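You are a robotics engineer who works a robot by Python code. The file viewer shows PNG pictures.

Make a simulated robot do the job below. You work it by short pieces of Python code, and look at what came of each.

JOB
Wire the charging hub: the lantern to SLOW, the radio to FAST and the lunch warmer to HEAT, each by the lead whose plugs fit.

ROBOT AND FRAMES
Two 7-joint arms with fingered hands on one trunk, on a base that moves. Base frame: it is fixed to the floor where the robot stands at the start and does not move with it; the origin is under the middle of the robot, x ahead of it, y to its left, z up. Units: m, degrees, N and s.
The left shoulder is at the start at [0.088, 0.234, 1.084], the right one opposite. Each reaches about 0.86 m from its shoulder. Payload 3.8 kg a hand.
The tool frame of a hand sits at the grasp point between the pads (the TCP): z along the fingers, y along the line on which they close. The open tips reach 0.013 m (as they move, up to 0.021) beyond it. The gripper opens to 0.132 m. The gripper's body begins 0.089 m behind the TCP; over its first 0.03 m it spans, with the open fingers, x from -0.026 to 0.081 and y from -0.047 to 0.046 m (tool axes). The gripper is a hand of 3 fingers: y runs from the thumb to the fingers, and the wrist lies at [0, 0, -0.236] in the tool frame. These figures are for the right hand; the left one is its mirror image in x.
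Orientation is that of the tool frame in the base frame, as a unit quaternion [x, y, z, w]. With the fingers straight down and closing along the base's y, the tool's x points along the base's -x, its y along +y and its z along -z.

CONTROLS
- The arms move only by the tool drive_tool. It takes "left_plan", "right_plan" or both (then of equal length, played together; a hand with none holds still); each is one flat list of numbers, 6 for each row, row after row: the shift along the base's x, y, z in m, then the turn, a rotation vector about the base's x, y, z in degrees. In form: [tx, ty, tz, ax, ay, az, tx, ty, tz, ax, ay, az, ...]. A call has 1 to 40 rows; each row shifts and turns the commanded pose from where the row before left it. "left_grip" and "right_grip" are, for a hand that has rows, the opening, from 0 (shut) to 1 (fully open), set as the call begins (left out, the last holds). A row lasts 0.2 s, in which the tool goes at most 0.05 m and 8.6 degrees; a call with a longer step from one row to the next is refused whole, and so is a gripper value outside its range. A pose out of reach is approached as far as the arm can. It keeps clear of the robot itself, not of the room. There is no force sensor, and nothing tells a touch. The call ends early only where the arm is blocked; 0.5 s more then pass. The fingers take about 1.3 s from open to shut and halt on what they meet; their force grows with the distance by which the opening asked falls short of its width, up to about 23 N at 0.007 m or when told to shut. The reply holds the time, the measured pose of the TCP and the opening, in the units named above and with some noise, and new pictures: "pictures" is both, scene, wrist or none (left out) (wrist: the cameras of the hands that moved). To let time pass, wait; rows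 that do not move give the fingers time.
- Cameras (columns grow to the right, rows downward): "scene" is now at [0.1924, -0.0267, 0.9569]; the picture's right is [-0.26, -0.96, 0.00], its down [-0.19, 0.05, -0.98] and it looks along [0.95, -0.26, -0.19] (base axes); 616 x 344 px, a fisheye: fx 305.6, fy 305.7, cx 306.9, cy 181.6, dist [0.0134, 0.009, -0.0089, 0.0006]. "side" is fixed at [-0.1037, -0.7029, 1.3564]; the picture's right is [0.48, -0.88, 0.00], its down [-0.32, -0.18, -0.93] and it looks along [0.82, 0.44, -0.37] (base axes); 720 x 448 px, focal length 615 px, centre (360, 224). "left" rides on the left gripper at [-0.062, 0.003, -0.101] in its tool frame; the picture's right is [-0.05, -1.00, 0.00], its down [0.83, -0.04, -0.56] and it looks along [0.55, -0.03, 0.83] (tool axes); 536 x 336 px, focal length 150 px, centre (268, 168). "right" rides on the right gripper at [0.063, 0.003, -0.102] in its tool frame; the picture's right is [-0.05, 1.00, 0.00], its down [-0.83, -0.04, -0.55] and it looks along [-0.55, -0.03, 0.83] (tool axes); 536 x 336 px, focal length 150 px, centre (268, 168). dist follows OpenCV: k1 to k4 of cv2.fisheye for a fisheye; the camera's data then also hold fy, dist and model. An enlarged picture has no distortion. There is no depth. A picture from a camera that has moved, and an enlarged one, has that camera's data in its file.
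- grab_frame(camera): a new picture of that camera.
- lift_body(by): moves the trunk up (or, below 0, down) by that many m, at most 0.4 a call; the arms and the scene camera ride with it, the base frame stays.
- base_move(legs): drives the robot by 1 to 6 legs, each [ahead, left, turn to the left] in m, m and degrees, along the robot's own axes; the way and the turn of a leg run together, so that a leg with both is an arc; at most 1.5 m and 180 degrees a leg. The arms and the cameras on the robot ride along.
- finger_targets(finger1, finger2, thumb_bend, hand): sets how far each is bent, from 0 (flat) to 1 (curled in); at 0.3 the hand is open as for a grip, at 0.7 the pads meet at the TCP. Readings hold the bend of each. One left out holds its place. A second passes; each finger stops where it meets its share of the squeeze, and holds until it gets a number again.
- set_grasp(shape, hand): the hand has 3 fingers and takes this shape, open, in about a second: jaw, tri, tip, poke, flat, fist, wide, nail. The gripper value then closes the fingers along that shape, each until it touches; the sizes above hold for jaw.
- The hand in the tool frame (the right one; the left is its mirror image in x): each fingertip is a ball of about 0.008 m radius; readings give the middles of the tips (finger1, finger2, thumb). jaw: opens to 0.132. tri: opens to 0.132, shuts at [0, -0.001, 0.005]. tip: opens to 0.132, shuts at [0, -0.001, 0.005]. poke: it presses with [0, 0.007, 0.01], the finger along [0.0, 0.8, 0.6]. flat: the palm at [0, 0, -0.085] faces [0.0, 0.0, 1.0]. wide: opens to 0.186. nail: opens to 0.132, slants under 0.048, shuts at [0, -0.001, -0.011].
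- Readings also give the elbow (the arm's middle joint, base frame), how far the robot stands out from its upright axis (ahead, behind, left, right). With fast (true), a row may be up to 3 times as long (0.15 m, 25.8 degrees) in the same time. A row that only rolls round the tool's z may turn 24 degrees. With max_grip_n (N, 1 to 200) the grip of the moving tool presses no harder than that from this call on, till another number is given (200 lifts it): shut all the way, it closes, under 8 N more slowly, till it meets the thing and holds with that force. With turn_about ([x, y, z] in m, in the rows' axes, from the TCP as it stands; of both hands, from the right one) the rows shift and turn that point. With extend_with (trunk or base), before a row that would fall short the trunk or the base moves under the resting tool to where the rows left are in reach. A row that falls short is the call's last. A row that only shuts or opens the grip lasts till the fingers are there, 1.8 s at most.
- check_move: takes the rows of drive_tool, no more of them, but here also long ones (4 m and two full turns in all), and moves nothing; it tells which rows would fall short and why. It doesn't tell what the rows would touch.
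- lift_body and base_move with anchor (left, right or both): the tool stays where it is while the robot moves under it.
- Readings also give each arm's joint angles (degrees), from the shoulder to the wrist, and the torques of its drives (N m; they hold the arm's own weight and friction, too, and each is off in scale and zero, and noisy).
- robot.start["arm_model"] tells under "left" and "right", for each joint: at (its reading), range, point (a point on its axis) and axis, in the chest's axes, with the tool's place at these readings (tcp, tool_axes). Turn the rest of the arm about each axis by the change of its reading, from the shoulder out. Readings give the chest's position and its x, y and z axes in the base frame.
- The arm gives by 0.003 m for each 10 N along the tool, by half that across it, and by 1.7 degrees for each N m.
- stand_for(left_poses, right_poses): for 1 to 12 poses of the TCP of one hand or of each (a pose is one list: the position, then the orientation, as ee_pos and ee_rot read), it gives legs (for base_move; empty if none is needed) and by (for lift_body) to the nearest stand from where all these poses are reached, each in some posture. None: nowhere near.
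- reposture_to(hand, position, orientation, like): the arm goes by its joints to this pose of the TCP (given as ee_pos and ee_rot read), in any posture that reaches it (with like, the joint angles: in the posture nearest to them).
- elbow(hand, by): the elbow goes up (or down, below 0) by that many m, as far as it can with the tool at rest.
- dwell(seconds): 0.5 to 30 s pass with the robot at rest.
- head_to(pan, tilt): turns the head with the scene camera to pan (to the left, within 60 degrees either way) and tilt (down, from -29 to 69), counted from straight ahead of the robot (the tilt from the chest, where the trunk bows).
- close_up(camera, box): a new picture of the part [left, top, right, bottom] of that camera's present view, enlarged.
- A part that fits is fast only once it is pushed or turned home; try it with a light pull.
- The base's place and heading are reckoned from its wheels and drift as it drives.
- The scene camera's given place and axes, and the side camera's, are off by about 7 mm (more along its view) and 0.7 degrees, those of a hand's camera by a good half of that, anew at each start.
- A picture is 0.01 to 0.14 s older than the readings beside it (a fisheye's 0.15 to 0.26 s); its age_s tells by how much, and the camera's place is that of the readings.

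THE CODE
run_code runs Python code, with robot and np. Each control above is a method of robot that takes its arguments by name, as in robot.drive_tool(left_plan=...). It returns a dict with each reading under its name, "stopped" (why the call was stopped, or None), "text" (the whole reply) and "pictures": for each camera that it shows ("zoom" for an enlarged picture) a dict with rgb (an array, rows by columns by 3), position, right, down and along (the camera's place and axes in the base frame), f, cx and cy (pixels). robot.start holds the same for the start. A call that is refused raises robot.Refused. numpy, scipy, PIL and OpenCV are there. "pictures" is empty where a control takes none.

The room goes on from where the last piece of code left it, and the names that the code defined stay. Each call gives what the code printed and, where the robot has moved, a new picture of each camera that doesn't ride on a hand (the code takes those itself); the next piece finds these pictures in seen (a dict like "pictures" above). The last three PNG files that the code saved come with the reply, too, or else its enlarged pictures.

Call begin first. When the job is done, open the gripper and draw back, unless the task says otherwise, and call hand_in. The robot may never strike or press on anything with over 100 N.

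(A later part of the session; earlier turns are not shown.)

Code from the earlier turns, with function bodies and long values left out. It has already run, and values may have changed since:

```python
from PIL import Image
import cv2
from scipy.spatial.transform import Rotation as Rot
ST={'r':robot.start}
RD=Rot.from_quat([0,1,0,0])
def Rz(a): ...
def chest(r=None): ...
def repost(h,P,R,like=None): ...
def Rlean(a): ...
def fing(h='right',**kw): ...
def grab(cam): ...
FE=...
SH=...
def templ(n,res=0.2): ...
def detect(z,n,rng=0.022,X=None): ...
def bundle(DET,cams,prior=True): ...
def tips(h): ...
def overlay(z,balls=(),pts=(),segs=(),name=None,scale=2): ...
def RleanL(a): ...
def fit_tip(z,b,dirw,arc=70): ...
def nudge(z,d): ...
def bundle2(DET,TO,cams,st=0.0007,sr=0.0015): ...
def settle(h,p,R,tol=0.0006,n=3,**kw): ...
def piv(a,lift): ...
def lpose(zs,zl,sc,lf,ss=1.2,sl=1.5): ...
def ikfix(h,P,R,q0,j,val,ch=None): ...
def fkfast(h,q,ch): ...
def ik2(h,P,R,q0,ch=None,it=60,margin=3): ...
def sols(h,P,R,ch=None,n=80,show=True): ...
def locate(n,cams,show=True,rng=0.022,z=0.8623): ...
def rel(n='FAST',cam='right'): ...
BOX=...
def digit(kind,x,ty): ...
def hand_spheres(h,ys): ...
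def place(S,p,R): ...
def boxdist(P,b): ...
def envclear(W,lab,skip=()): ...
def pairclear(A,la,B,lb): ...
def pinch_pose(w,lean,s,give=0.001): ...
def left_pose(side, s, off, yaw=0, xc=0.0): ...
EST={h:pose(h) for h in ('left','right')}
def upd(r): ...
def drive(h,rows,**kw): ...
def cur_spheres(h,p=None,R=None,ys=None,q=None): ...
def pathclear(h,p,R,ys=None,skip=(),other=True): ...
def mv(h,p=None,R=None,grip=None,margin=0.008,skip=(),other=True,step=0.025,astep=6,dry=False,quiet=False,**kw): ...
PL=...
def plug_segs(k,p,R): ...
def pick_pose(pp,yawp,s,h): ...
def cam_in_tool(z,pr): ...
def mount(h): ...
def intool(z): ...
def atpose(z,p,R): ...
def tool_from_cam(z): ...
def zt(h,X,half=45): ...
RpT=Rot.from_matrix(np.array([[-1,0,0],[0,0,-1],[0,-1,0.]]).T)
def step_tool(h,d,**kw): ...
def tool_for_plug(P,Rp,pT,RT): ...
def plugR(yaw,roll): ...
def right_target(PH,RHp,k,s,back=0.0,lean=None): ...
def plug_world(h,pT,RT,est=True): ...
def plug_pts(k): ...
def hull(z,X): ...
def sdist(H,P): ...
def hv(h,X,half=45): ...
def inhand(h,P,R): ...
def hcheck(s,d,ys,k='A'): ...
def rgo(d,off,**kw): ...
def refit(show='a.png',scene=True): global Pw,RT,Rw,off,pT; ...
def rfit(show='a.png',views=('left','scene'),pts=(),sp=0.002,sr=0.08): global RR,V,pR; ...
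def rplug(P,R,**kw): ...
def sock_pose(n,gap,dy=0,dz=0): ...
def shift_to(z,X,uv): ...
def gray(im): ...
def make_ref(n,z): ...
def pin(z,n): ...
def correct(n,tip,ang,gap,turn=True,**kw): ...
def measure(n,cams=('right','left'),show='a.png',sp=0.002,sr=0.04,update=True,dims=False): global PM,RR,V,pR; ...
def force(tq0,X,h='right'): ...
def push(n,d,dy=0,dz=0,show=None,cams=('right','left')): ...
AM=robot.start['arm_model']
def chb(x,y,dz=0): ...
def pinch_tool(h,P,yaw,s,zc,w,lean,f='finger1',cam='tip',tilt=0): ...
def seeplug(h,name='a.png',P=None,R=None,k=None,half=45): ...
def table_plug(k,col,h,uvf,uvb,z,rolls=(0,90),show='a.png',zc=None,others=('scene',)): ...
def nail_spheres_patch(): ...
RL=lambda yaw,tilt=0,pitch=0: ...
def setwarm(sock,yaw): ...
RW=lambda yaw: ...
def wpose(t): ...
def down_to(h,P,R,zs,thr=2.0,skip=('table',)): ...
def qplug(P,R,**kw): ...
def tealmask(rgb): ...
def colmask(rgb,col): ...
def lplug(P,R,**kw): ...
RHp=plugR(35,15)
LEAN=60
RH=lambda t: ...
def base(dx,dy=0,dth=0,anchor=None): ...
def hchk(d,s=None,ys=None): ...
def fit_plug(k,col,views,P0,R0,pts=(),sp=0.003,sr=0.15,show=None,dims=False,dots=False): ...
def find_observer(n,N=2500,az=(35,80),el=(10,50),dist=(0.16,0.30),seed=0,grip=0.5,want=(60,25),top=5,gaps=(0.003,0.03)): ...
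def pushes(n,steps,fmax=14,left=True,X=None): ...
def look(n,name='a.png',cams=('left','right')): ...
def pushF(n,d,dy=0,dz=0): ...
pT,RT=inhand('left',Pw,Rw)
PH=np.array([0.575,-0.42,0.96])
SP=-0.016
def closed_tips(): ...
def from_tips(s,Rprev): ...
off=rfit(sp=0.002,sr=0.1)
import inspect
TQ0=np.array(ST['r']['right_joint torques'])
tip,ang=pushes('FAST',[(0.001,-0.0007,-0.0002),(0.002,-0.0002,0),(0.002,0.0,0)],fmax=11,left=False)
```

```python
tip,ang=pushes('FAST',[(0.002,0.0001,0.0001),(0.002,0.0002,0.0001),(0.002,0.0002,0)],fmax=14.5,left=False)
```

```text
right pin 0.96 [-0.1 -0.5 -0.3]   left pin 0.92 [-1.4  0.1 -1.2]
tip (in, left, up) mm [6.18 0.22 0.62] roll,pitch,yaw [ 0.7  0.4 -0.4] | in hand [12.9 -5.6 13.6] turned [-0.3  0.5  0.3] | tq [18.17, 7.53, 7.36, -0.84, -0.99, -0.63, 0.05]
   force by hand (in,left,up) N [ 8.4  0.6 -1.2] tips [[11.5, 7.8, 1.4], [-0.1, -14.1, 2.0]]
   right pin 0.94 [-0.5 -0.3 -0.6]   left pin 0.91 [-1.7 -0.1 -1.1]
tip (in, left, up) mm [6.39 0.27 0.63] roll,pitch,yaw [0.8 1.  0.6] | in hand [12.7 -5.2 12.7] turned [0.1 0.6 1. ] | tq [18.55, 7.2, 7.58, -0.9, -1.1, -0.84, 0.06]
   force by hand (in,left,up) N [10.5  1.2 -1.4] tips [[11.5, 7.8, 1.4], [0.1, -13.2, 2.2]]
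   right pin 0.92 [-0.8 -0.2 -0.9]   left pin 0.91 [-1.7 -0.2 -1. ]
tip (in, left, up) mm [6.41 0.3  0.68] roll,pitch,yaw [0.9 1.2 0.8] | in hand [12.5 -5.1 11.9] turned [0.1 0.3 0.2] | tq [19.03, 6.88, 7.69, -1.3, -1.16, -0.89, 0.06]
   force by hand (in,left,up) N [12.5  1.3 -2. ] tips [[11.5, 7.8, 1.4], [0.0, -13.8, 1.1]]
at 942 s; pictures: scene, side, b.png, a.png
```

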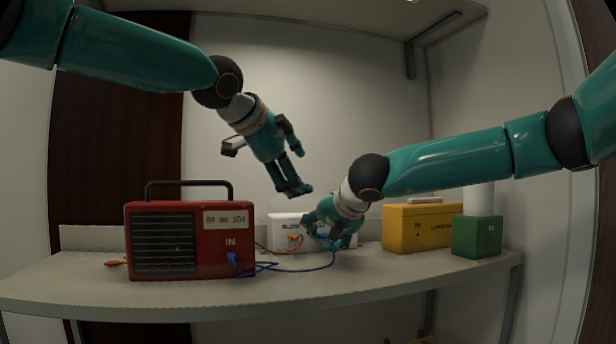

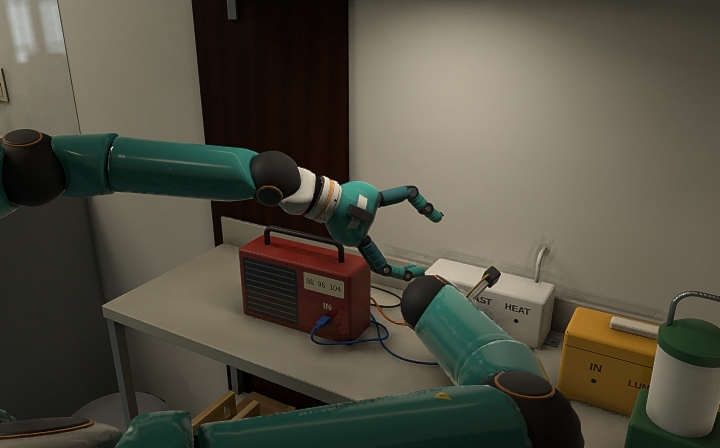

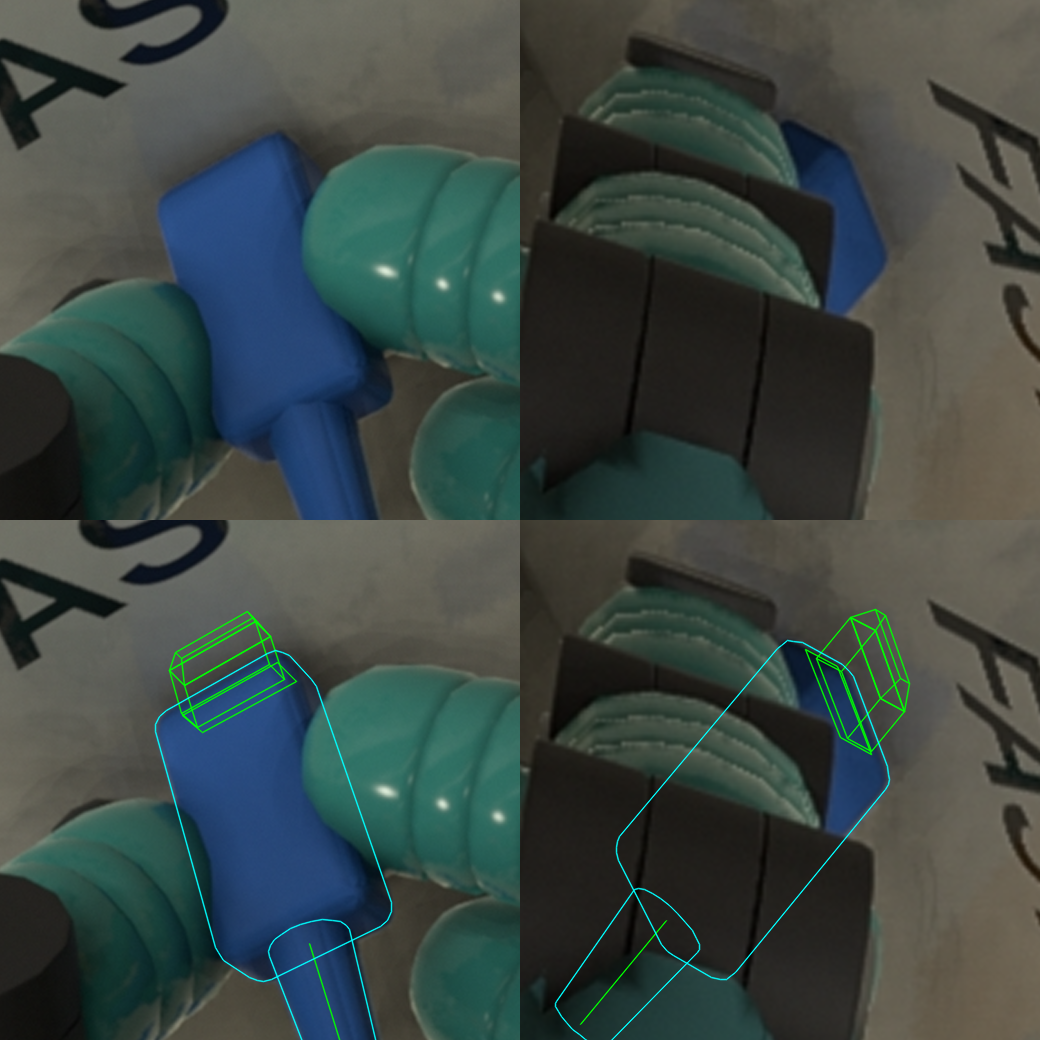

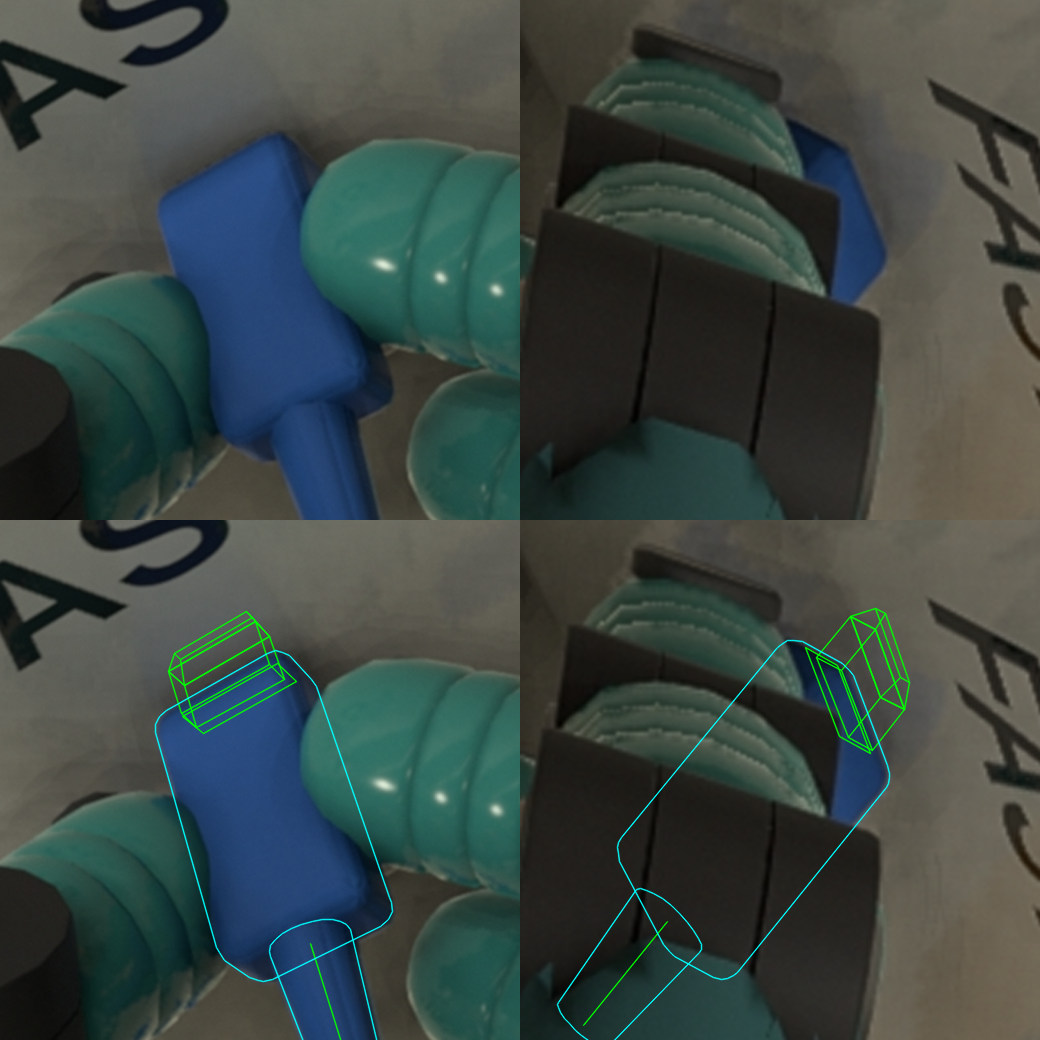

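```python
for i in range(8):
    F=pushF('FAST',-0.002,-0.0001 if i<4 else 0,0)
    if F[0]<-3.5: break
tip,ang=measure('FAST')
```

```text
d -0.002 F [ 9.2  0.9 -1.7] left [-4.4 -1.9  2.9] tips [[11.5, 7.8, 1.4], [0.0, -12.6, 2.0]]
d -0.002 F [ 6.7  0.9 -1.4] left [-3.8 -2.1  2.8] tips [[11.5, 7.8, 1.4], [0.0, -12.6, 2.0]]
d -0.002 F [ 2.3  1.4 -1. ] left [-4.7 -1.7  3. ] tips [[11.5, 7.8, 1.4], [-0.8, -13.6, 1.8]]
d -0.002 F [-1.3  1.7 -2.1] left [-5.5 -0.9  3.6] tips [[11.5, 7.8, 1.4], [0.5, -13.7, 2.6]]
d -0.002 F [-4.2  1.7 -1.3] left [-3.6 -2.3  2.7] tips [[12.2, 8.1, 2.3], [0.5, -13.7, 2.6]]
   right pin 0.9 [ 1.2 -0.9  0.8]   left pin 0.94 [-0.9  0.7 -1.6]
tip (in, left, up) mm [5.98 0.16 0.49] roll,pitch,yaw [ 0.4 -1.  -0.4] | in hand [12.6 -6.2 16.7] turned [-0.5 -2.1 -1.3] | tq [15.43, 5.75, 5.46, 2.17, 0.06, -0.43, 0.05]
at 947 s; pictures: scene, side, a.png
```

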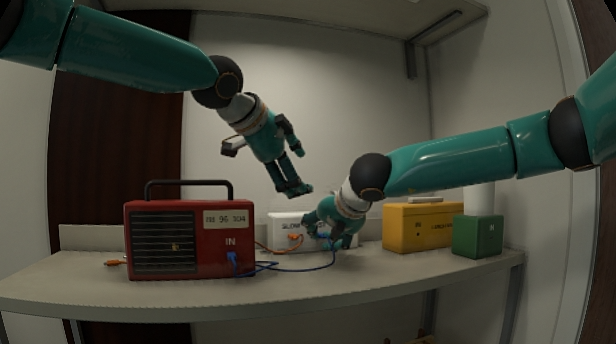

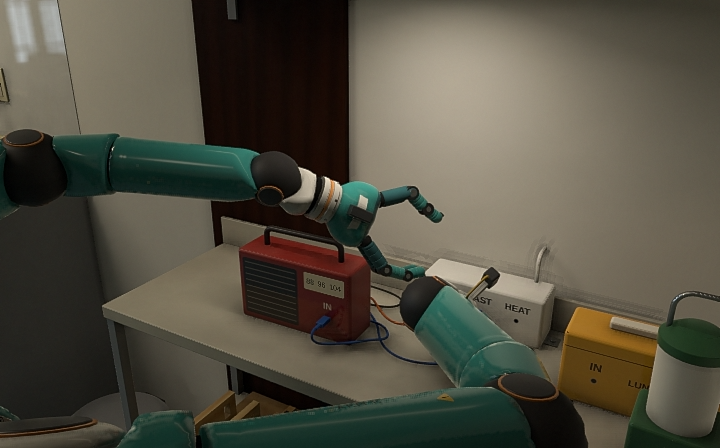

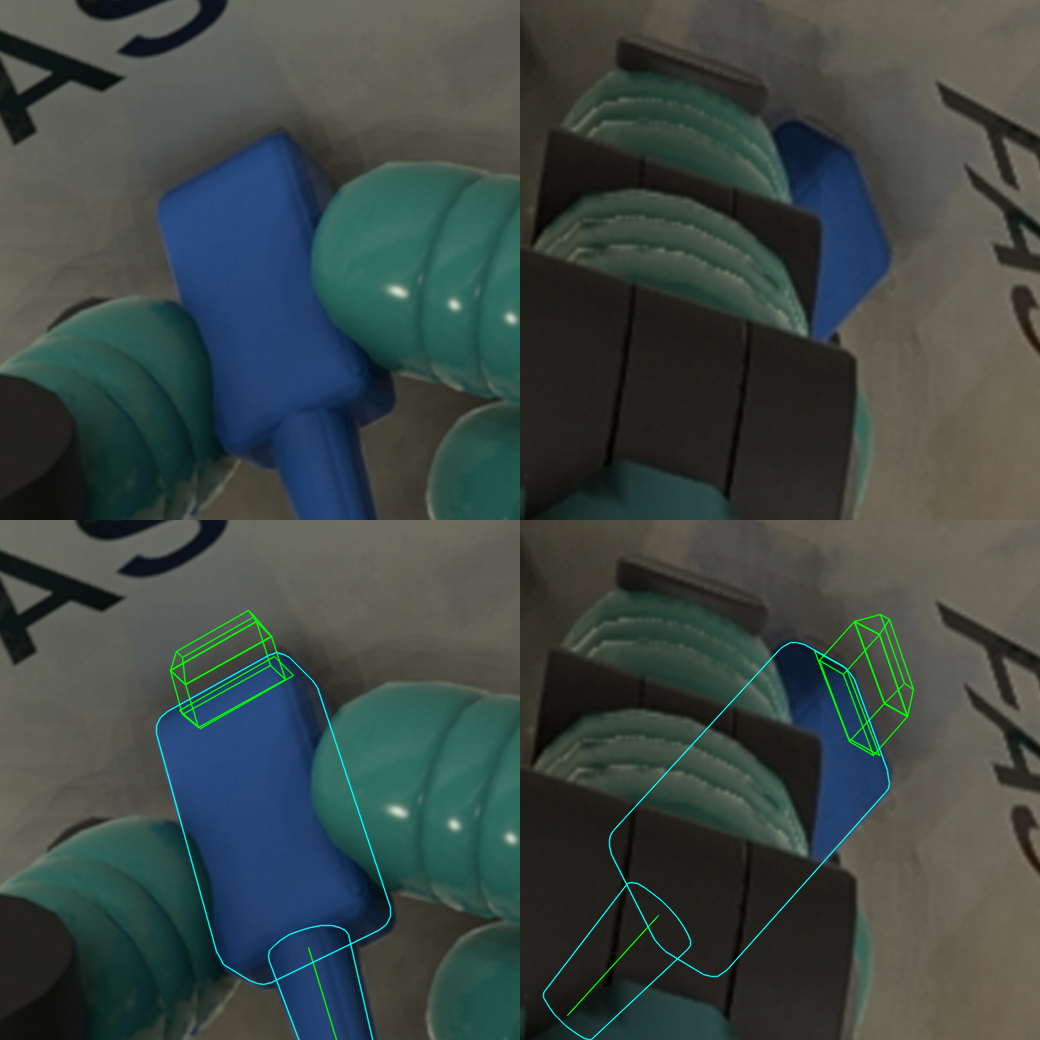

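```python
for d in (0.002,0.002,0.002,-0.003): F=pushF('FAST',d,-0.0002,0.0001)
fing(finger1=0.585,thumb_bend=0.71)
print((np.array(ST['r']['right_fingertips'])*1000).round(1))
look('FAST','a.png')
g=grab('right');Image.fromarray(cv2.resize(np.ascontiguousarray(g['rgb']),None,fx=2,fy=2,interpolation=cv2.INTER_CUBIC)).save('b.png')
g=grab('left');Image.fromarray(cv2.resize(np.ascontiguousarray(g['rgb']),None,fx=2,fy=2,interpolation=cv2.INTER_CUBIC)).save('c.png')
```

```text
d 0.002 F [-2.   1.1 -0.9] left [-4.6 -1.6  3.1] tips [[12.2, 8.1, 2.3], [0.5, -13.7, 2.6]]
d 0.002 F [ 1.5  1.7 -0.8] left [-5.5 -0.9  3.4] tips [[11.6, 8.7, 2.5], [0.5, -13.7, 2.6]]
d 0.002 F [ 4.2  1.  -0.8] left [-4.6 -1.6  3.2] tips [[11.9, 7.8, 1.5], [0.5, -13.7, 2.6]]
d -0.003 F [ 0.6  0.4 -0.7] left [-3.9 -2.3  2.6] tips [[11.9, 7.8, 1.5], [0.5, -13.7, 2.6]]
right bend [0.58, 0.65, 0.7] tips [[11.8, 28.8, 1.9], [-11.7, 15.4, 4.1], [-0.1, -7.6, 8.4]]
[[ 11.8  28.8   1.9]
 [-11.7  15.4   4.1]
 [ -0.1  -7.6   8.4]]
at 953 s; pictures: scene, side, a.png, b.png, c.png
```

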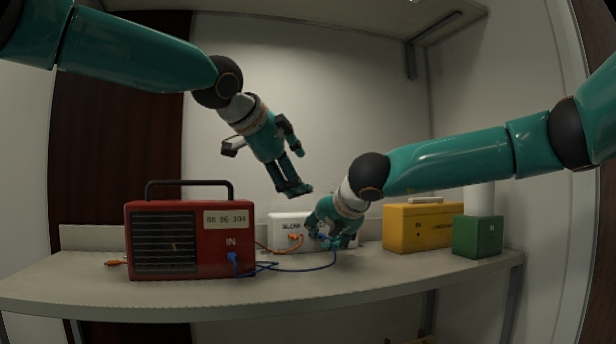

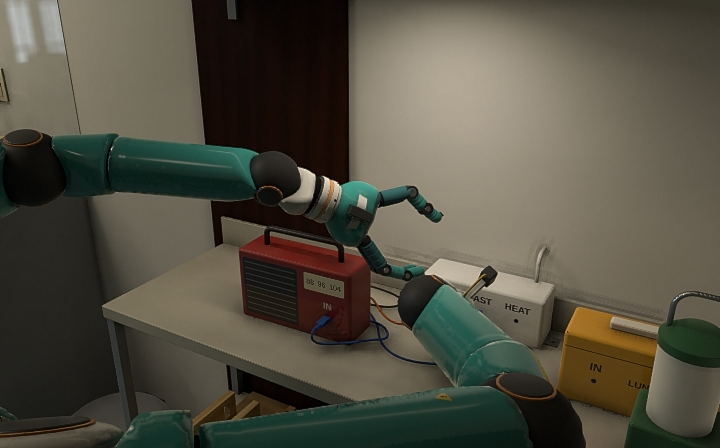

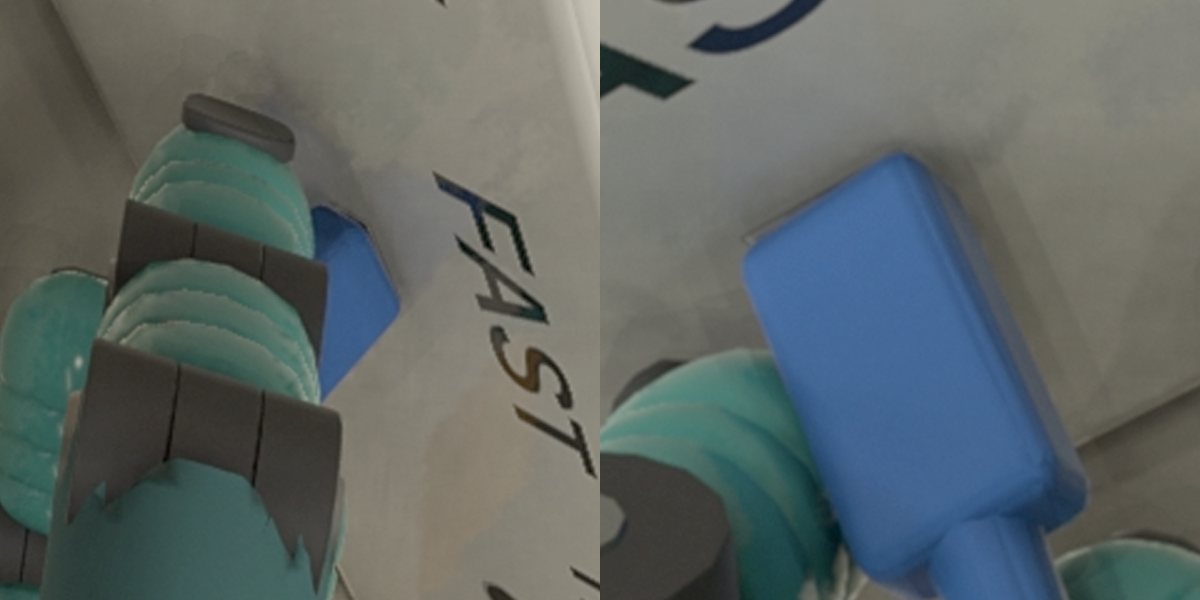

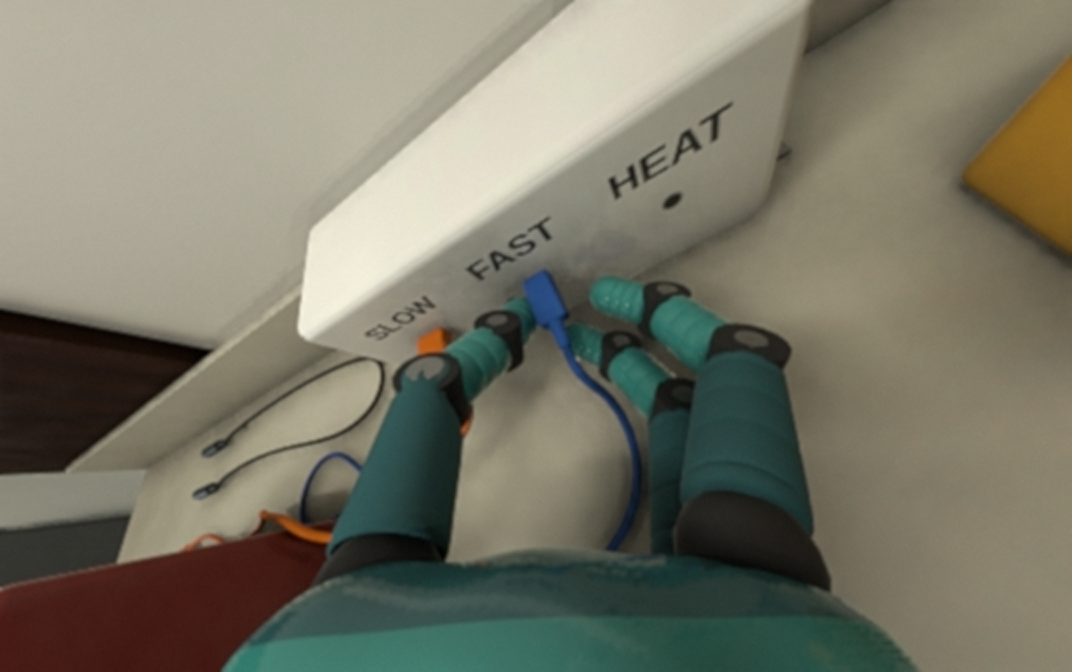

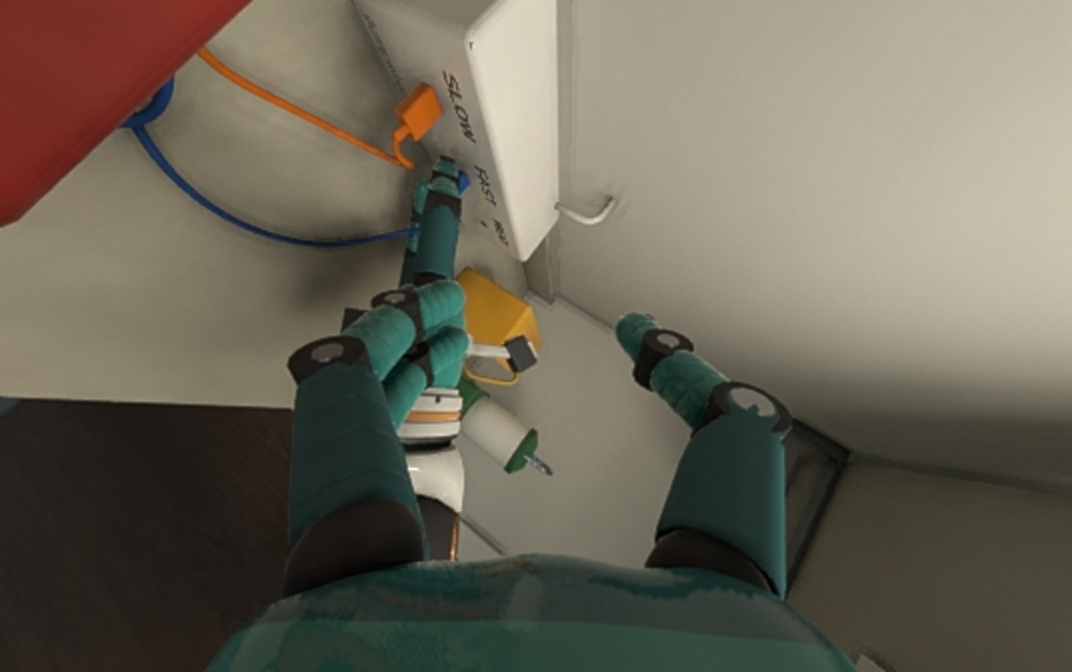

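```python
Rs=Rz(FE['FAST'][1])
drive('right',[list(Rs.apply([-0.003,0.0015,0.0003]))+[0,0,0]]*2)
fing(finger2=0.56,thumb_bend=0.63)
print(EST['right'][0].round(4), force(TQ0,FE['FAST'][0]).round(1))
def both(name='a.png',sc=1.6,cams=('right','left')):
    ims=[cv2.resize(np.ascontiguousarray(grab(c)['rgb']),None,fx=sc,fy=sc,interpolation=cv2.INTER_CUBIC) for c in cams]
    Image.fromarray((255*(np.vstack(ims)/255.)**0.8).astype(np.uint8)).save(name)
both()
```

```text
right bend [0.58, 0.56, 0.64] tips [[11.8, 28.2, 4.2], [-11.8, 31.1, 5.6], [0.0, -27.4, 8.6]]
[ 0.7103 -0.4704  0.8579] [-0.5  0.1 -0.3]
at 955 s; pictures: scene, side, a.png
```

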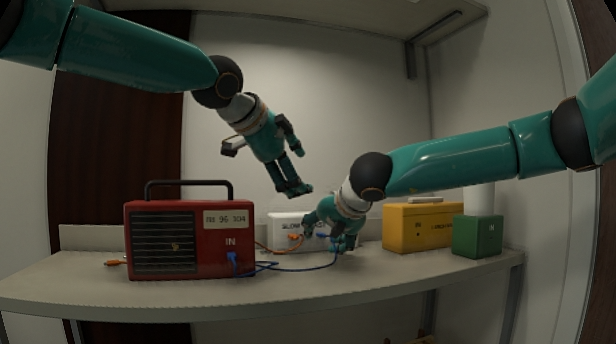

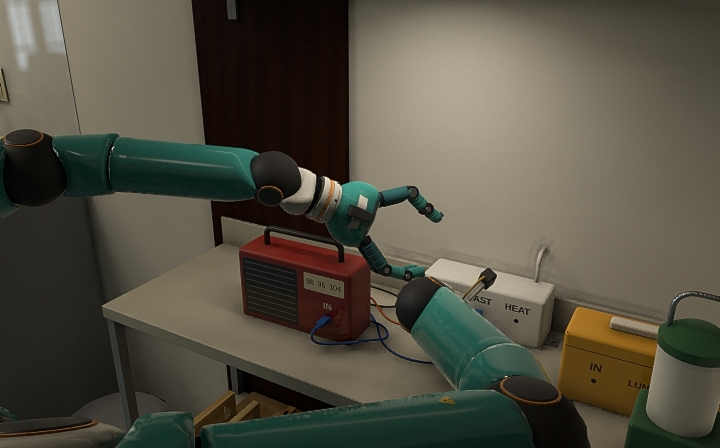

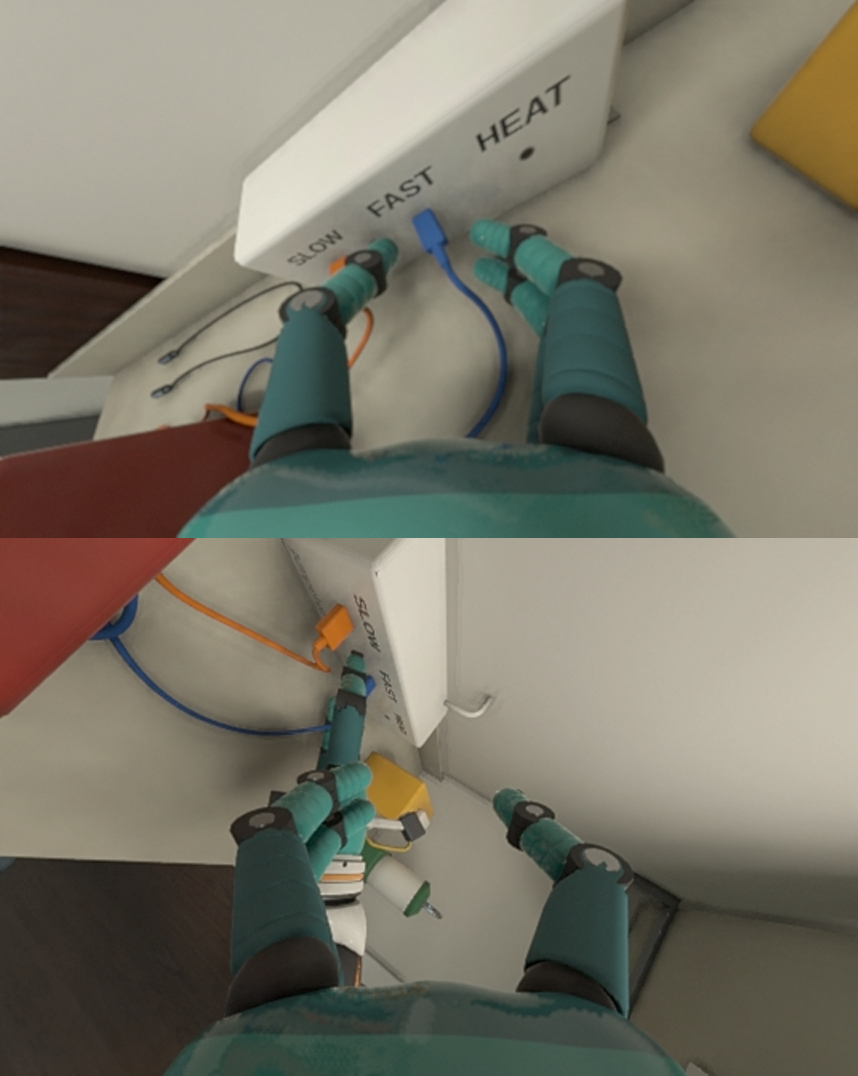

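```python
g=grab('right');u=g['position']-(FE['FAST'][0]+[-0.02,0,0]);u/=np.linalg.norm(u);print(u.round(2))
drive('right',[list(u*0.008)+[0,0,0]]*4+[list(u*0.015)+[0,0,0]]*3)
upd(robot.dwell(seconds=0.5))
print(EST['right'][0].round(3),ST['r']['right_joint angles'])
both()
import types
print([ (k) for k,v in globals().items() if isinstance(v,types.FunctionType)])
print(BOX);print(FE);print(PL);print(SH)
```

```text
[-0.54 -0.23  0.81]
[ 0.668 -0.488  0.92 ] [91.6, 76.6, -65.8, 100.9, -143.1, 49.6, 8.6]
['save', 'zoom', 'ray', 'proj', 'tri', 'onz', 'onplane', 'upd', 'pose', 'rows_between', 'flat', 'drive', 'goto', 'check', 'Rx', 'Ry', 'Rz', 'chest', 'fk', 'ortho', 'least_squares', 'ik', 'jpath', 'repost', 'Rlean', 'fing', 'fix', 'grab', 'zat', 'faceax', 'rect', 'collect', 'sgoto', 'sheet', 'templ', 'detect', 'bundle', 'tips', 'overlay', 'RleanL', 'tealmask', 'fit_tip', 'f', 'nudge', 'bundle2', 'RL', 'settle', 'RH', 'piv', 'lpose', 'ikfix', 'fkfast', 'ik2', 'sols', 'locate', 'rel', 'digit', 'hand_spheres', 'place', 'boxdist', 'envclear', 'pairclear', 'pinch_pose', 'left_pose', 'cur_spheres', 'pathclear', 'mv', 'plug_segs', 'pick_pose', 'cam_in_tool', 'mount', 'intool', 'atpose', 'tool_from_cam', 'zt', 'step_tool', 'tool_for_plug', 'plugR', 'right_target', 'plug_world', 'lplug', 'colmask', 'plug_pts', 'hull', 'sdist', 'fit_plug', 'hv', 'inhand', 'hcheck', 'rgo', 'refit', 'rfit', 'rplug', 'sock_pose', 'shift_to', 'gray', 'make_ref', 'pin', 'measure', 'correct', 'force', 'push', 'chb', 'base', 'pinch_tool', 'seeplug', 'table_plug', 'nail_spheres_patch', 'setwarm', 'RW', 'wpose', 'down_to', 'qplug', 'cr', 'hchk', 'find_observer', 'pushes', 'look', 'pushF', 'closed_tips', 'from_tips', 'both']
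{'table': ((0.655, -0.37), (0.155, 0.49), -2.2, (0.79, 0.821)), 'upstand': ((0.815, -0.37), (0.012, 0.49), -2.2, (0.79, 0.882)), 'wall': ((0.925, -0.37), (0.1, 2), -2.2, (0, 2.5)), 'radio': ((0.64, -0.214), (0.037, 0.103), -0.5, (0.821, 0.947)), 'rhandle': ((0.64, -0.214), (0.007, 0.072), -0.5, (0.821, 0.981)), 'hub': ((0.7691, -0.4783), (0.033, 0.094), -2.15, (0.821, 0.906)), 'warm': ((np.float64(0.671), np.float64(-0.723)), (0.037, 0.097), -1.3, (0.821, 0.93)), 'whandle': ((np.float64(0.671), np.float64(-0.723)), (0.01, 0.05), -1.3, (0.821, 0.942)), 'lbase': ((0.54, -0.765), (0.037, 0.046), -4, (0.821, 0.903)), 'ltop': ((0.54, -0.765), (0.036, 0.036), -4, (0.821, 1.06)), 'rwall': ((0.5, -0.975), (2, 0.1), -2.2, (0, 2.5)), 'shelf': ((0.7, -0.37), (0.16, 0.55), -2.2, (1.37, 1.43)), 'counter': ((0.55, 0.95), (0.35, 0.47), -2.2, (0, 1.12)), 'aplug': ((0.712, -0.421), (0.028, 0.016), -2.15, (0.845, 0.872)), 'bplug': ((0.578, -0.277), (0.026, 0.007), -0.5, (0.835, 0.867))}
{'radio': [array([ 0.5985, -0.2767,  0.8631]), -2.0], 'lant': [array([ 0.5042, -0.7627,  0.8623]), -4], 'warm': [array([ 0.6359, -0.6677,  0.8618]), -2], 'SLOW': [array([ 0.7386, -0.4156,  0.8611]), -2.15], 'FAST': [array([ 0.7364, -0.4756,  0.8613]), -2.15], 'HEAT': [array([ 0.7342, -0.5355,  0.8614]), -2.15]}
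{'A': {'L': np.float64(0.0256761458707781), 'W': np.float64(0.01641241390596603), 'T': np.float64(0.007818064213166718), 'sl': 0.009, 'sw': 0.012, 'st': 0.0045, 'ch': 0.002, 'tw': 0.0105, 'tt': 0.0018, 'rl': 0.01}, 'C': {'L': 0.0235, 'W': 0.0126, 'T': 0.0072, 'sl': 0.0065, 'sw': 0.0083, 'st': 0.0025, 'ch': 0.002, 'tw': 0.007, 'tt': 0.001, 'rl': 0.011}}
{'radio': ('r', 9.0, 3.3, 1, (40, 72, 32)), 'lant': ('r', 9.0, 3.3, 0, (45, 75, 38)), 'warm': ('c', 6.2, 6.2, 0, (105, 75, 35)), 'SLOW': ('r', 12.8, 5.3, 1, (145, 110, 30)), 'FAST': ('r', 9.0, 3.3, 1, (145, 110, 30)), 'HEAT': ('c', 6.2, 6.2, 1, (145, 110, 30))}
at 957 s; pictures: scene, side, a.png
```

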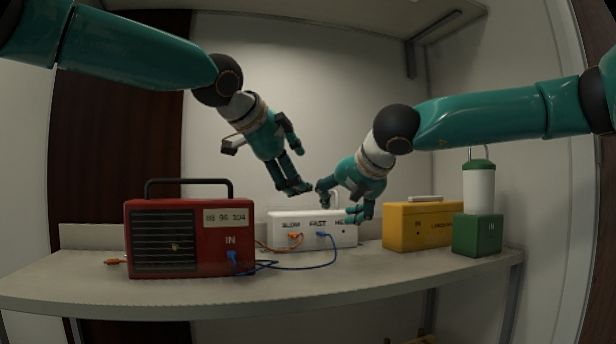

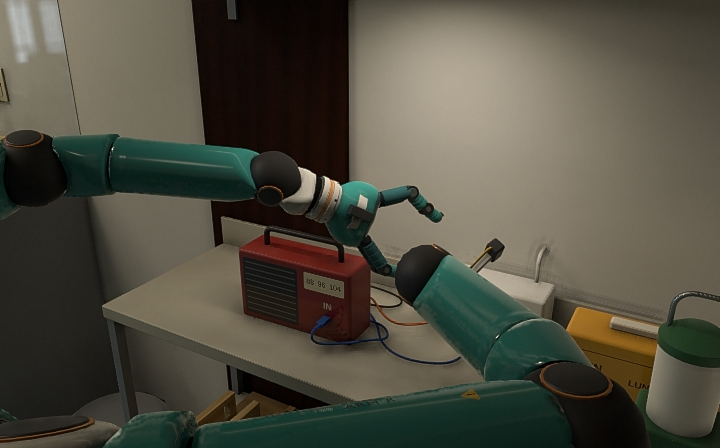

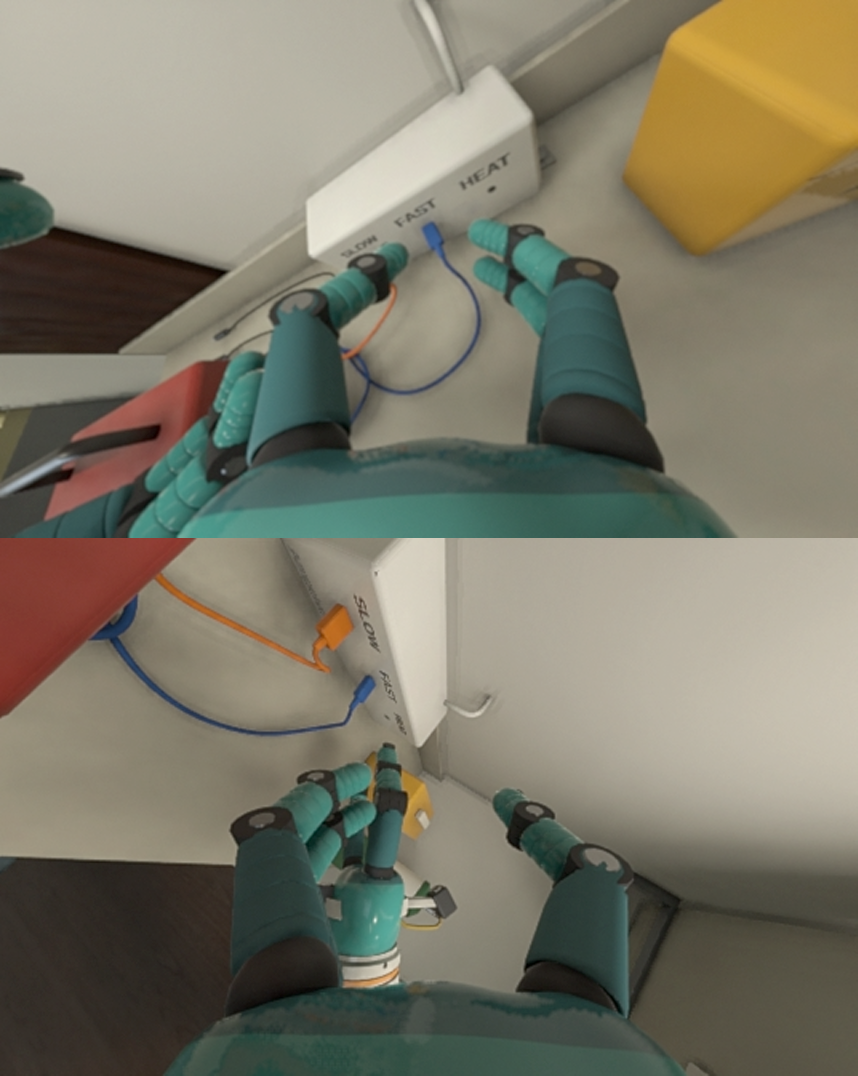

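```python
BOX['fplug']=((0.712,-0.475),(0.026,0.008),-2.15,(0.845,0.868))
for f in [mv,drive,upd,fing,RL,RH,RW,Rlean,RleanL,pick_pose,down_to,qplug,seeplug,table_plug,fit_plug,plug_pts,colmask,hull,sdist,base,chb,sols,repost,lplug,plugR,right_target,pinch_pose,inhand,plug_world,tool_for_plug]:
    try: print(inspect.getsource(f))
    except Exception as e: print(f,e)
```

```text
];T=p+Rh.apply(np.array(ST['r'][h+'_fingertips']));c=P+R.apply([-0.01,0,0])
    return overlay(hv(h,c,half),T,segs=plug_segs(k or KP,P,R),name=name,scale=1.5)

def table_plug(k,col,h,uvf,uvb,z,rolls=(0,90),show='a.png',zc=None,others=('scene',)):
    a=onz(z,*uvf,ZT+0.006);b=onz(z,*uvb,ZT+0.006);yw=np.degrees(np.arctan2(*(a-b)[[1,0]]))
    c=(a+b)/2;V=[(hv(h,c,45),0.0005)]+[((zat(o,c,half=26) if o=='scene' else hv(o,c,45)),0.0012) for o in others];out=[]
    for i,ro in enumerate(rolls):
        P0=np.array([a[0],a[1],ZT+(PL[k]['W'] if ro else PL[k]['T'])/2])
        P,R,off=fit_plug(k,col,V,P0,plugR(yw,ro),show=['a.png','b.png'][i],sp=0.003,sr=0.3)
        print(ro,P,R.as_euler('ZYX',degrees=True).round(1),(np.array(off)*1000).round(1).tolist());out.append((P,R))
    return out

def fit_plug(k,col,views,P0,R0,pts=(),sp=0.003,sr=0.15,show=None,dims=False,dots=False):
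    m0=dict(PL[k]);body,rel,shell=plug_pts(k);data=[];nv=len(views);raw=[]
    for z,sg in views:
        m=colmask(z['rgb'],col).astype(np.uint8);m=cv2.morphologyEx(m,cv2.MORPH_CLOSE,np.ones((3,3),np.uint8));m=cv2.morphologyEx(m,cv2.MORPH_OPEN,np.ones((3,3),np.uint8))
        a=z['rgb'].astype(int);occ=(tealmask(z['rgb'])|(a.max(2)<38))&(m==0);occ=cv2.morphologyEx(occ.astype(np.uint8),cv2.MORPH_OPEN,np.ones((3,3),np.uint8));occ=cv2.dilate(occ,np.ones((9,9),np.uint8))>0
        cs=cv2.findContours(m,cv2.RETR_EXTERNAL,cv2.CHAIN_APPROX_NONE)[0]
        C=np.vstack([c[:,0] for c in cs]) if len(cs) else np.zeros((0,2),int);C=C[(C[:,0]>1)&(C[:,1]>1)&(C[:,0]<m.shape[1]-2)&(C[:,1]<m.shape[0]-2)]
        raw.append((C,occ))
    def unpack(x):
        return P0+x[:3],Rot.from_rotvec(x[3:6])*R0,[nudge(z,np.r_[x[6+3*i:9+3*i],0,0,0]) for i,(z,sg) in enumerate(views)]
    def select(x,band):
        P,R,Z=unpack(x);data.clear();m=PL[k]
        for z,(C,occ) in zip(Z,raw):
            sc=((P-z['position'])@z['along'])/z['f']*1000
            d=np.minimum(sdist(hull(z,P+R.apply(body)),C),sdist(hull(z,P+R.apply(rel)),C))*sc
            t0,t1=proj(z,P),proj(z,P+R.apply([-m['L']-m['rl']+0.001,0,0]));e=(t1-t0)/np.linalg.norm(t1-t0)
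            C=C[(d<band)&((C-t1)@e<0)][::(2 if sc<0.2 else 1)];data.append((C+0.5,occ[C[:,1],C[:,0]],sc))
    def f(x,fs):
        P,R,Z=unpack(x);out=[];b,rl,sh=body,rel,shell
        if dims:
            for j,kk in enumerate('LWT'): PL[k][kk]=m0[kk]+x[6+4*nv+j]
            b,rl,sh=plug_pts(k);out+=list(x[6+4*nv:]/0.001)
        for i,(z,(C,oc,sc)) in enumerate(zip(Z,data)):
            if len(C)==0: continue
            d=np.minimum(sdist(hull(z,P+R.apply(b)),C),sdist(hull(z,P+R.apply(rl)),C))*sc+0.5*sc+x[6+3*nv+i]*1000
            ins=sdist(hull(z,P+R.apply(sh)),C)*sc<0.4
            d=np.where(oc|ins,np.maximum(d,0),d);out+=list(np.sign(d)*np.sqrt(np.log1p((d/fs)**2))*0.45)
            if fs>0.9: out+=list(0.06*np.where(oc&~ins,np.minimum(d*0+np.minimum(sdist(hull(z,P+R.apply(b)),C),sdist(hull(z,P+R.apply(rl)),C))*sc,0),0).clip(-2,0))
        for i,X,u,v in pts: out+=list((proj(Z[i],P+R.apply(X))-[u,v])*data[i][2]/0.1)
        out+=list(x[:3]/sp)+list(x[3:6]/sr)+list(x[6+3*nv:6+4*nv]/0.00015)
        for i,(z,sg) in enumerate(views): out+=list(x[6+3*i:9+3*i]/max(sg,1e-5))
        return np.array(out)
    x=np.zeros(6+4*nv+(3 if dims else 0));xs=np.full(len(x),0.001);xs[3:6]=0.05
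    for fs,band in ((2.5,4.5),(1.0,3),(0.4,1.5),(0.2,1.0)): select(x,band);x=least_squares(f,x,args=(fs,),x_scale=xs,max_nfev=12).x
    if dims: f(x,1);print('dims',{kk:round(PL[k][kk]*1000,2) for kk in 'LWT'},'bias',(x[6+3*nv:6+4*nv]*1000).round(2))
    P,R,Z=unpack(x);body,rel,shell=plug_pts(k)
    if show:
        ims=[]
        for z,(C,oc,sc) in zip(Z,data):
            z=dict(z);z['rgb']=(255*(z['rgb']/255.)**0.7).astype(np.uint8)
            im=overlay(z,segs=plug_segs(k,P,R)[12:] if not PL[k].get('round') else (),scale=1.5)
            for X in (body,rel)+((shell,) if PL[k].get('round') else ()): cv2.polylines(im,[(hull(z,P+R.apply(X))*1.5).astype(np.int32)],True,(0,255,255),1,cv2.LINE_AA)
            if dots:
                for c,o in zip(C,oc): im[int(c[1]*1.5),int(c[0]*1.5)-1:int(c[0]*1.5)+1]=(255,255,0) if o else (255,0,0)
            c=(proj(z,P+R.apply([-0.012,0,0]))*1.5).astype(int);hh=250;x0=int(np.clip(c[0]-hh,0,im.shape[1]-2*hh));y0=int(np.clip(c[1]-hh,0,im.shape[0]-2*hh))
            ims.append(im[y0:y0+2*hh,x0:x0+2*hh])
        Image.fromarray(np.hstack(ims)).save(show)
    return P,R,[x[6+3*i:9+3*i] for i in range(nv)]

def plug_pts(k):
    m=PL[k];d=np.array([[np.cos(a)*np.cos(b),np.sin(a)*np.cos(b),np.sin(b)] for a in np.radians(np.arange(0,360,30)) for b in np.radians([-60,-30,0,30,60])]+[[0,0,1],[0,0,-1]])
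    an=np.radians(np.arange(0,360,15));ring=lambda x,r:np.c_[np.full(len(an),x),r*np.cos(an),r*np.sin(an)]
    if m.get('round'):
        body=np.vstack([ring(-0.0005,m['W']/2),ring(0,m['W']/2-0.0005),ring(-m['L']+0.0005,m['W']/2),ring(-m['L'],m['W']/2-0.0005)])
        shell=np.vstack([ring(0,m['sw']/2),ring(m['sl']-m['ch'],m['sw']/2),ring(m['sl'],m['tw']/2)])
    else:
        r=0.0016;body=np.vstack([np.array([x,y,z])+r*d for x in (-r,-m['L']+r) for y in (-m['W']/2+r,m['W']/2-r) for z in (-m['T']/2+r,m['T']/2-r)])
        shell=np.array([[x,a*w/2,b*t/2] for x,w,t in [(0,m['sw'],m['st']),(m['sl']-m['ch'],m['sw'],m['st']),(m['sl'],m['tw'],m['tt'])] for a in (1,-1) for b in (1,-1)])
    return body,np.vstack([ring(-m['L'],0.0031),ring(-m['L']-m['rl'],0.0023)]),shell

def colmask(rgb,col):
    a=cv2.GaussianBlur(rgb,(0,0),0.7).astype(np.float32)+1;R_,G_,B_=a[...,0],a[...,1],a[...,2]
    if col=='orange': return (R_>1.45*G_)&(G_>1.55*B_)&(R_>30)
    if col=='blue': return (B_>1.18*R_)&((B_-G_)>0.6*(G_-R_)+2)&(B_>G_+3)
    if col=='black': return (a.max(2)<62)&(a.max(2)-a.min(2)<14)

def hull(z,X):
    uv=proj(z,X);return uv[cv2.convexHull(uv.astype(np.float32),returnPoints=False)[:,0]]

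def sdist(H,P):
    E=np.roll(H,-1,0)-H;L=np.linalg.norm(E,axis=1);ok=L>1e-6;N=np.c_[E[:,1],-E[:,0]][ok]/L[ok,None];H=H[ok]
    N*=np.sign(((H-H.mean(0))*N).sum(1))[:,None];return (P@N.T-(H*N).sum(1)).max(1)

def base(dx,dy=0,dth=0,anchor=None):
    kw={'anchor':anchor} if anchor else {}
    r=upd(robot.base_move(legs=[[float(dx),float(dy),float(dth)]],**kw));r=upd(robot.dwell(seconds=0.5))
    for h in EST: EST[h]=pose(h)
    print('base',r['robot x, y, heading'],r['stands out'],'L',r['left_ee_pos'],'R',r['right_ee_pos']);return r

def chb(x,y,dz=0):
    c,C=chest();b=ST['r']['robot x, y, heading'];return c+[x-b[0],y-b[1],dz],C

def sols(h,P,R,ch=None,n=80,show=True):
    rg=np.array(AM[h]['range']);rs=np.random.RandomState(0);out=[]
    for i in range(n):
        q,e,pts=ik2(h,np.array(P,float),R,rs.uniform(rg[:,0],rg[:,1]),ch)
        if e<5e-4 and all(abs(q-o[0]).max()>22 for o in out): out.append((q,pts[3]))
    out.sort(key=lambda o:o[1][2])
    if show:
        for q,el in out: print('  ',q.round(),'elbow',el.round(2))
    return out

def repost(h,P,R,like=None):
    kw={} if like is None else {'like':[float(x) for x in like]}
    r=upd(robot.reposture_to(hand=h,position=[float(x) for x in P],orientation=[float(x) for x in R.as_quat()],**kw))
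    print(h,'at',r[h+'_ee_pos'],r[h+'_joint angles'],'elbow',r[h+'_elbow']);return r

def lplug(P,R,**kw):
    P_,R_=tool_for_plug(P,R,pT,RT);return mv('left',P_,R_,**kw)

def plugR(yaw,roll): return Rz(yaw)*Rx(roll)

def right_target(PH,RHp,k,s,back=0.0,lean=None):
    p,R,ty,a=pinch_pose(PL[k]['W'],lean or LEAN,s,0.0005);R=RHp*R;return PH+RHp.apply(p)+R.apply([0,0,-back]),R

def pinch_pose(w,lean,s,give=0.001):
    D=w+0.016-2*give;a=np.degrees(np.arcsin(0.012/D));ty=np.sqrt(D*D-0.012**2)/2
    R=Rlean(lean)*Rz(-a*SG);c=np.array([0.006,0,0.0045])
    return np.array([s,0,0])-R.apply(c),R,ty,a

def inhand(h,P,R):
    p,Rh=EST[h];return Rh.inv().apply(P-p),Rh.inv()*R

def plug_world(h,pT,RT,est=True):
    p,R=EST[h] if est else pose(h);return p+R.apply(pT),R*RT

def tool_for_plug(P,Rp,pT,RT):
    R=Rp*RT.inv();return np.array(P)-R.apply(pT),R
at 957 s; pictures: none, as the robot has not moved
```

```python
print(SP,LEAN,PH,RHp.as_rotvec(degrees=True),off)
```

```text
-0.016 60 [ 0.575 -0.42   0.96 ] [14.5296  4.5812 34.7974] [array([-0., -0., -0.]), array([ 0.0006,  0.    , -0.0003]), array([0.0007, 0.001 , 0.0016])]
at 957 s; pictures: none, as the robot has not moved
```

```python
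r=ST['r'];print(r['robot x, y, heading'],r['left_joint angles'],r['left_elbow'],r['right_joint angles'],r['right_elbow'],r['stands out'])
print(AM['left']['range'])
Pk=np.array([0.748,-0.085,0.833]);Rk=Rz(88)*RD
for b in [(0.07,-0.18),(0.10,-0.20)]:
    print(b);sols('left',Pk,Rk,ch=chb(*b),n=50)
print('look pose now');sols('left',[0.60,-0.12,1.04],Rz(60)*RD,n=50)
print(EST['left'][1].as_matrix().round(2))
print('RpT',RpT.as_matrix().round(2), pT)
```

```text
[-0.0575, -0.2003, 0.2] [124.8, 25.6, -87.5, 61.0, 80.2, -24.1, -134.5] [0.3525, -0.0015, 1.1326] [91.6, 76.6, -65.8, 100.9, -143.1, 49.6, 8.6] [0.2414, -0.6829, 1.076] [0.749, 0.28, 0.301, 0.553]
[[-66.0, 170.0], [-23.0, 147.0], [-147.0, 147.0], [2.0, 144.0], [-164.0, 164.0], [-115.0, 115.0], [-172.0, 172.0]]
(0.07, -0.18)
   [ 101.    7.   14.   38.   -2. -109. -169.] elbow [ 0.46 -0.02  1.  ]
   [106.  -3.  48.  38. 143. 105.  -0.] elbow [ 0.46 -0.06  1.01]
   [ 102.   19.  -25.   38. -139.  104.   24.] elbow [0.48 0.03 1.02]
   [ 106.   25.  -48.   38.   64.  -98. -151.] elbow [0.48 0.05 1.04]
   [118.  -7.  92.  38. 103.  93.  -8.] elbow [ 0.45 -0.09  1.06]
   [ 113.   29.  -74.   38.   89.  -89. -149.] elbow [0.48 0.05 1.07]
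   [132.   0. 143.  38.  57.  77.  -5.] elbow [ 0.45 -0.08  1.12]
   [ 127.   28. -119.   38.  132.  -75. -154.] elbow [0.48 0.03 1.13]
   [ 130.   25. -131.   38.  -36.   72.   23.] elbow [0.48 0.02 1.14]
   [ 132.   22. -144.   38.  158.  -70. -161.] elbow [0.47 0.01 1.15]
(0.1, -0.2)
   [  93.   24.  -24.   57.   43. -112. -150.] elbow [0.5  0.05 0.98]
   [ 102.  -10.   54.   58.  -47. -111.  169.] elbow [ 0.46 -0.11  0.98]
   [  94.   26.  -28.   57. -132.  110.   32.] elbow [0.5  0.06 0.98]
   [103. -11.  55.  58. 132. 110. -12.] elbow [ 0.46 -0.11  0.99]
   [ 100.   33.  -46.   57.   66. -102. -143.] elbow [0.5  0.08 1.02]
   [118. -15.  90.  58. 104.  96. -19.] elbow [ 0.46 -0.14  1.04]
   [118. -15.  91.  58. -77. -96. 161.] elbow [ 0.46 -0.14  1.05]
   [ 109.   39.  -72.   58.   88.  -90. -140.] elbow [0.51 0.09 1.07]
   [139.  -5. 144.  57.  61.  72. -16.] elbow [ 0.46 -0.13  1.15]
   [ 139.   -5.  144.   57. -119.  -72.  164.] elbow [ 0.46 -0.13  1.15]
   [ 132.   36. -123.   58.  132.  -67. -148.] elbow [0.5  0.05 1.17]
   [ 135.   34. -132.   57.  -39.   64.   28.] elbow [0.5  0.04 1.18]
look pose now
   [ 131.   25.  -58.   24. -101.  111.   -2.] elbow [ 0.34 -0.01  1.18]
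   [139.   4. 104.  24.  90. 108. -28.] elbow [ 0.32 -0.08  1.18]
   [ 140.    4.  106.   24.  -93. -107.  152.] elbow [ 0.32 -0.08  1.19]
   [145.   8. 140.  24.  55. 100. -26.] elbow [ 0.31 -0.07  1.21]
   [ 146.    8.  144.   24. -128. -100.  155.] elbow [ 0.31 -0.07  1.21]
   [ 142.   26. -116.   24.  -45.   99.   -6.] elbow [ 0.33 -0.02  1.21]
[[-0.63 -0.53  0.57]
 [-0.72  0.13 -0.68]
 [ 0.29 -0.84 -0.47]]
RpT [[-1.  0.  0.]
 [ 0.  0. -1.]
 [-0. -1.  0.]] [-0.0059  0.0013  0.0089]
at 957 s; pictures: none, as the robot has not moved
```

```python
mv('right',[0.55,-0.53,1.0],Rlean(55),grip=0.4)
def fkp(h,q):
    p,Rm,pts,axs=fkfast(h,np.array(q,float),chest());return p,Rot.from_matrix(Rm) if not isinstance(Rm,Rot) else Rm,pts
for q in ([118,30,-85,85,80,-8,-134],[115,35,-80,85,80,-8,-134],[118,35,-80,80,80,-8,-134]):
    p,R,pts=fkp('left',q);print(p.round(3),pts[3].round(2),R.apply([0,0,1]).round(2))
```

```text
right [ 0.5526 -0.5317  1.0014] err [ 2.6 -1.7  1.4] [-0.1 -0.  -0.1] open 0.052 q [98, 101, -65, 124, -126, 54, -24] {'other': (9, 'th/f2', 0.08)}
[ 0.485 -0.473  0.981] [0.36 0.03 1.1 ] [ 0.2  -0.93 -0.3 ]
[ 0.529 -0.436  1.012] [0.35 0.06 1.09] [ 0.29 -0.93 -0.22]
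[ 0.569 -0.427  1.046] [0.35 0.06 1.11] [ 0.37 -0.91 -0.2 ]
at 959 s; pictures: scene, side
```

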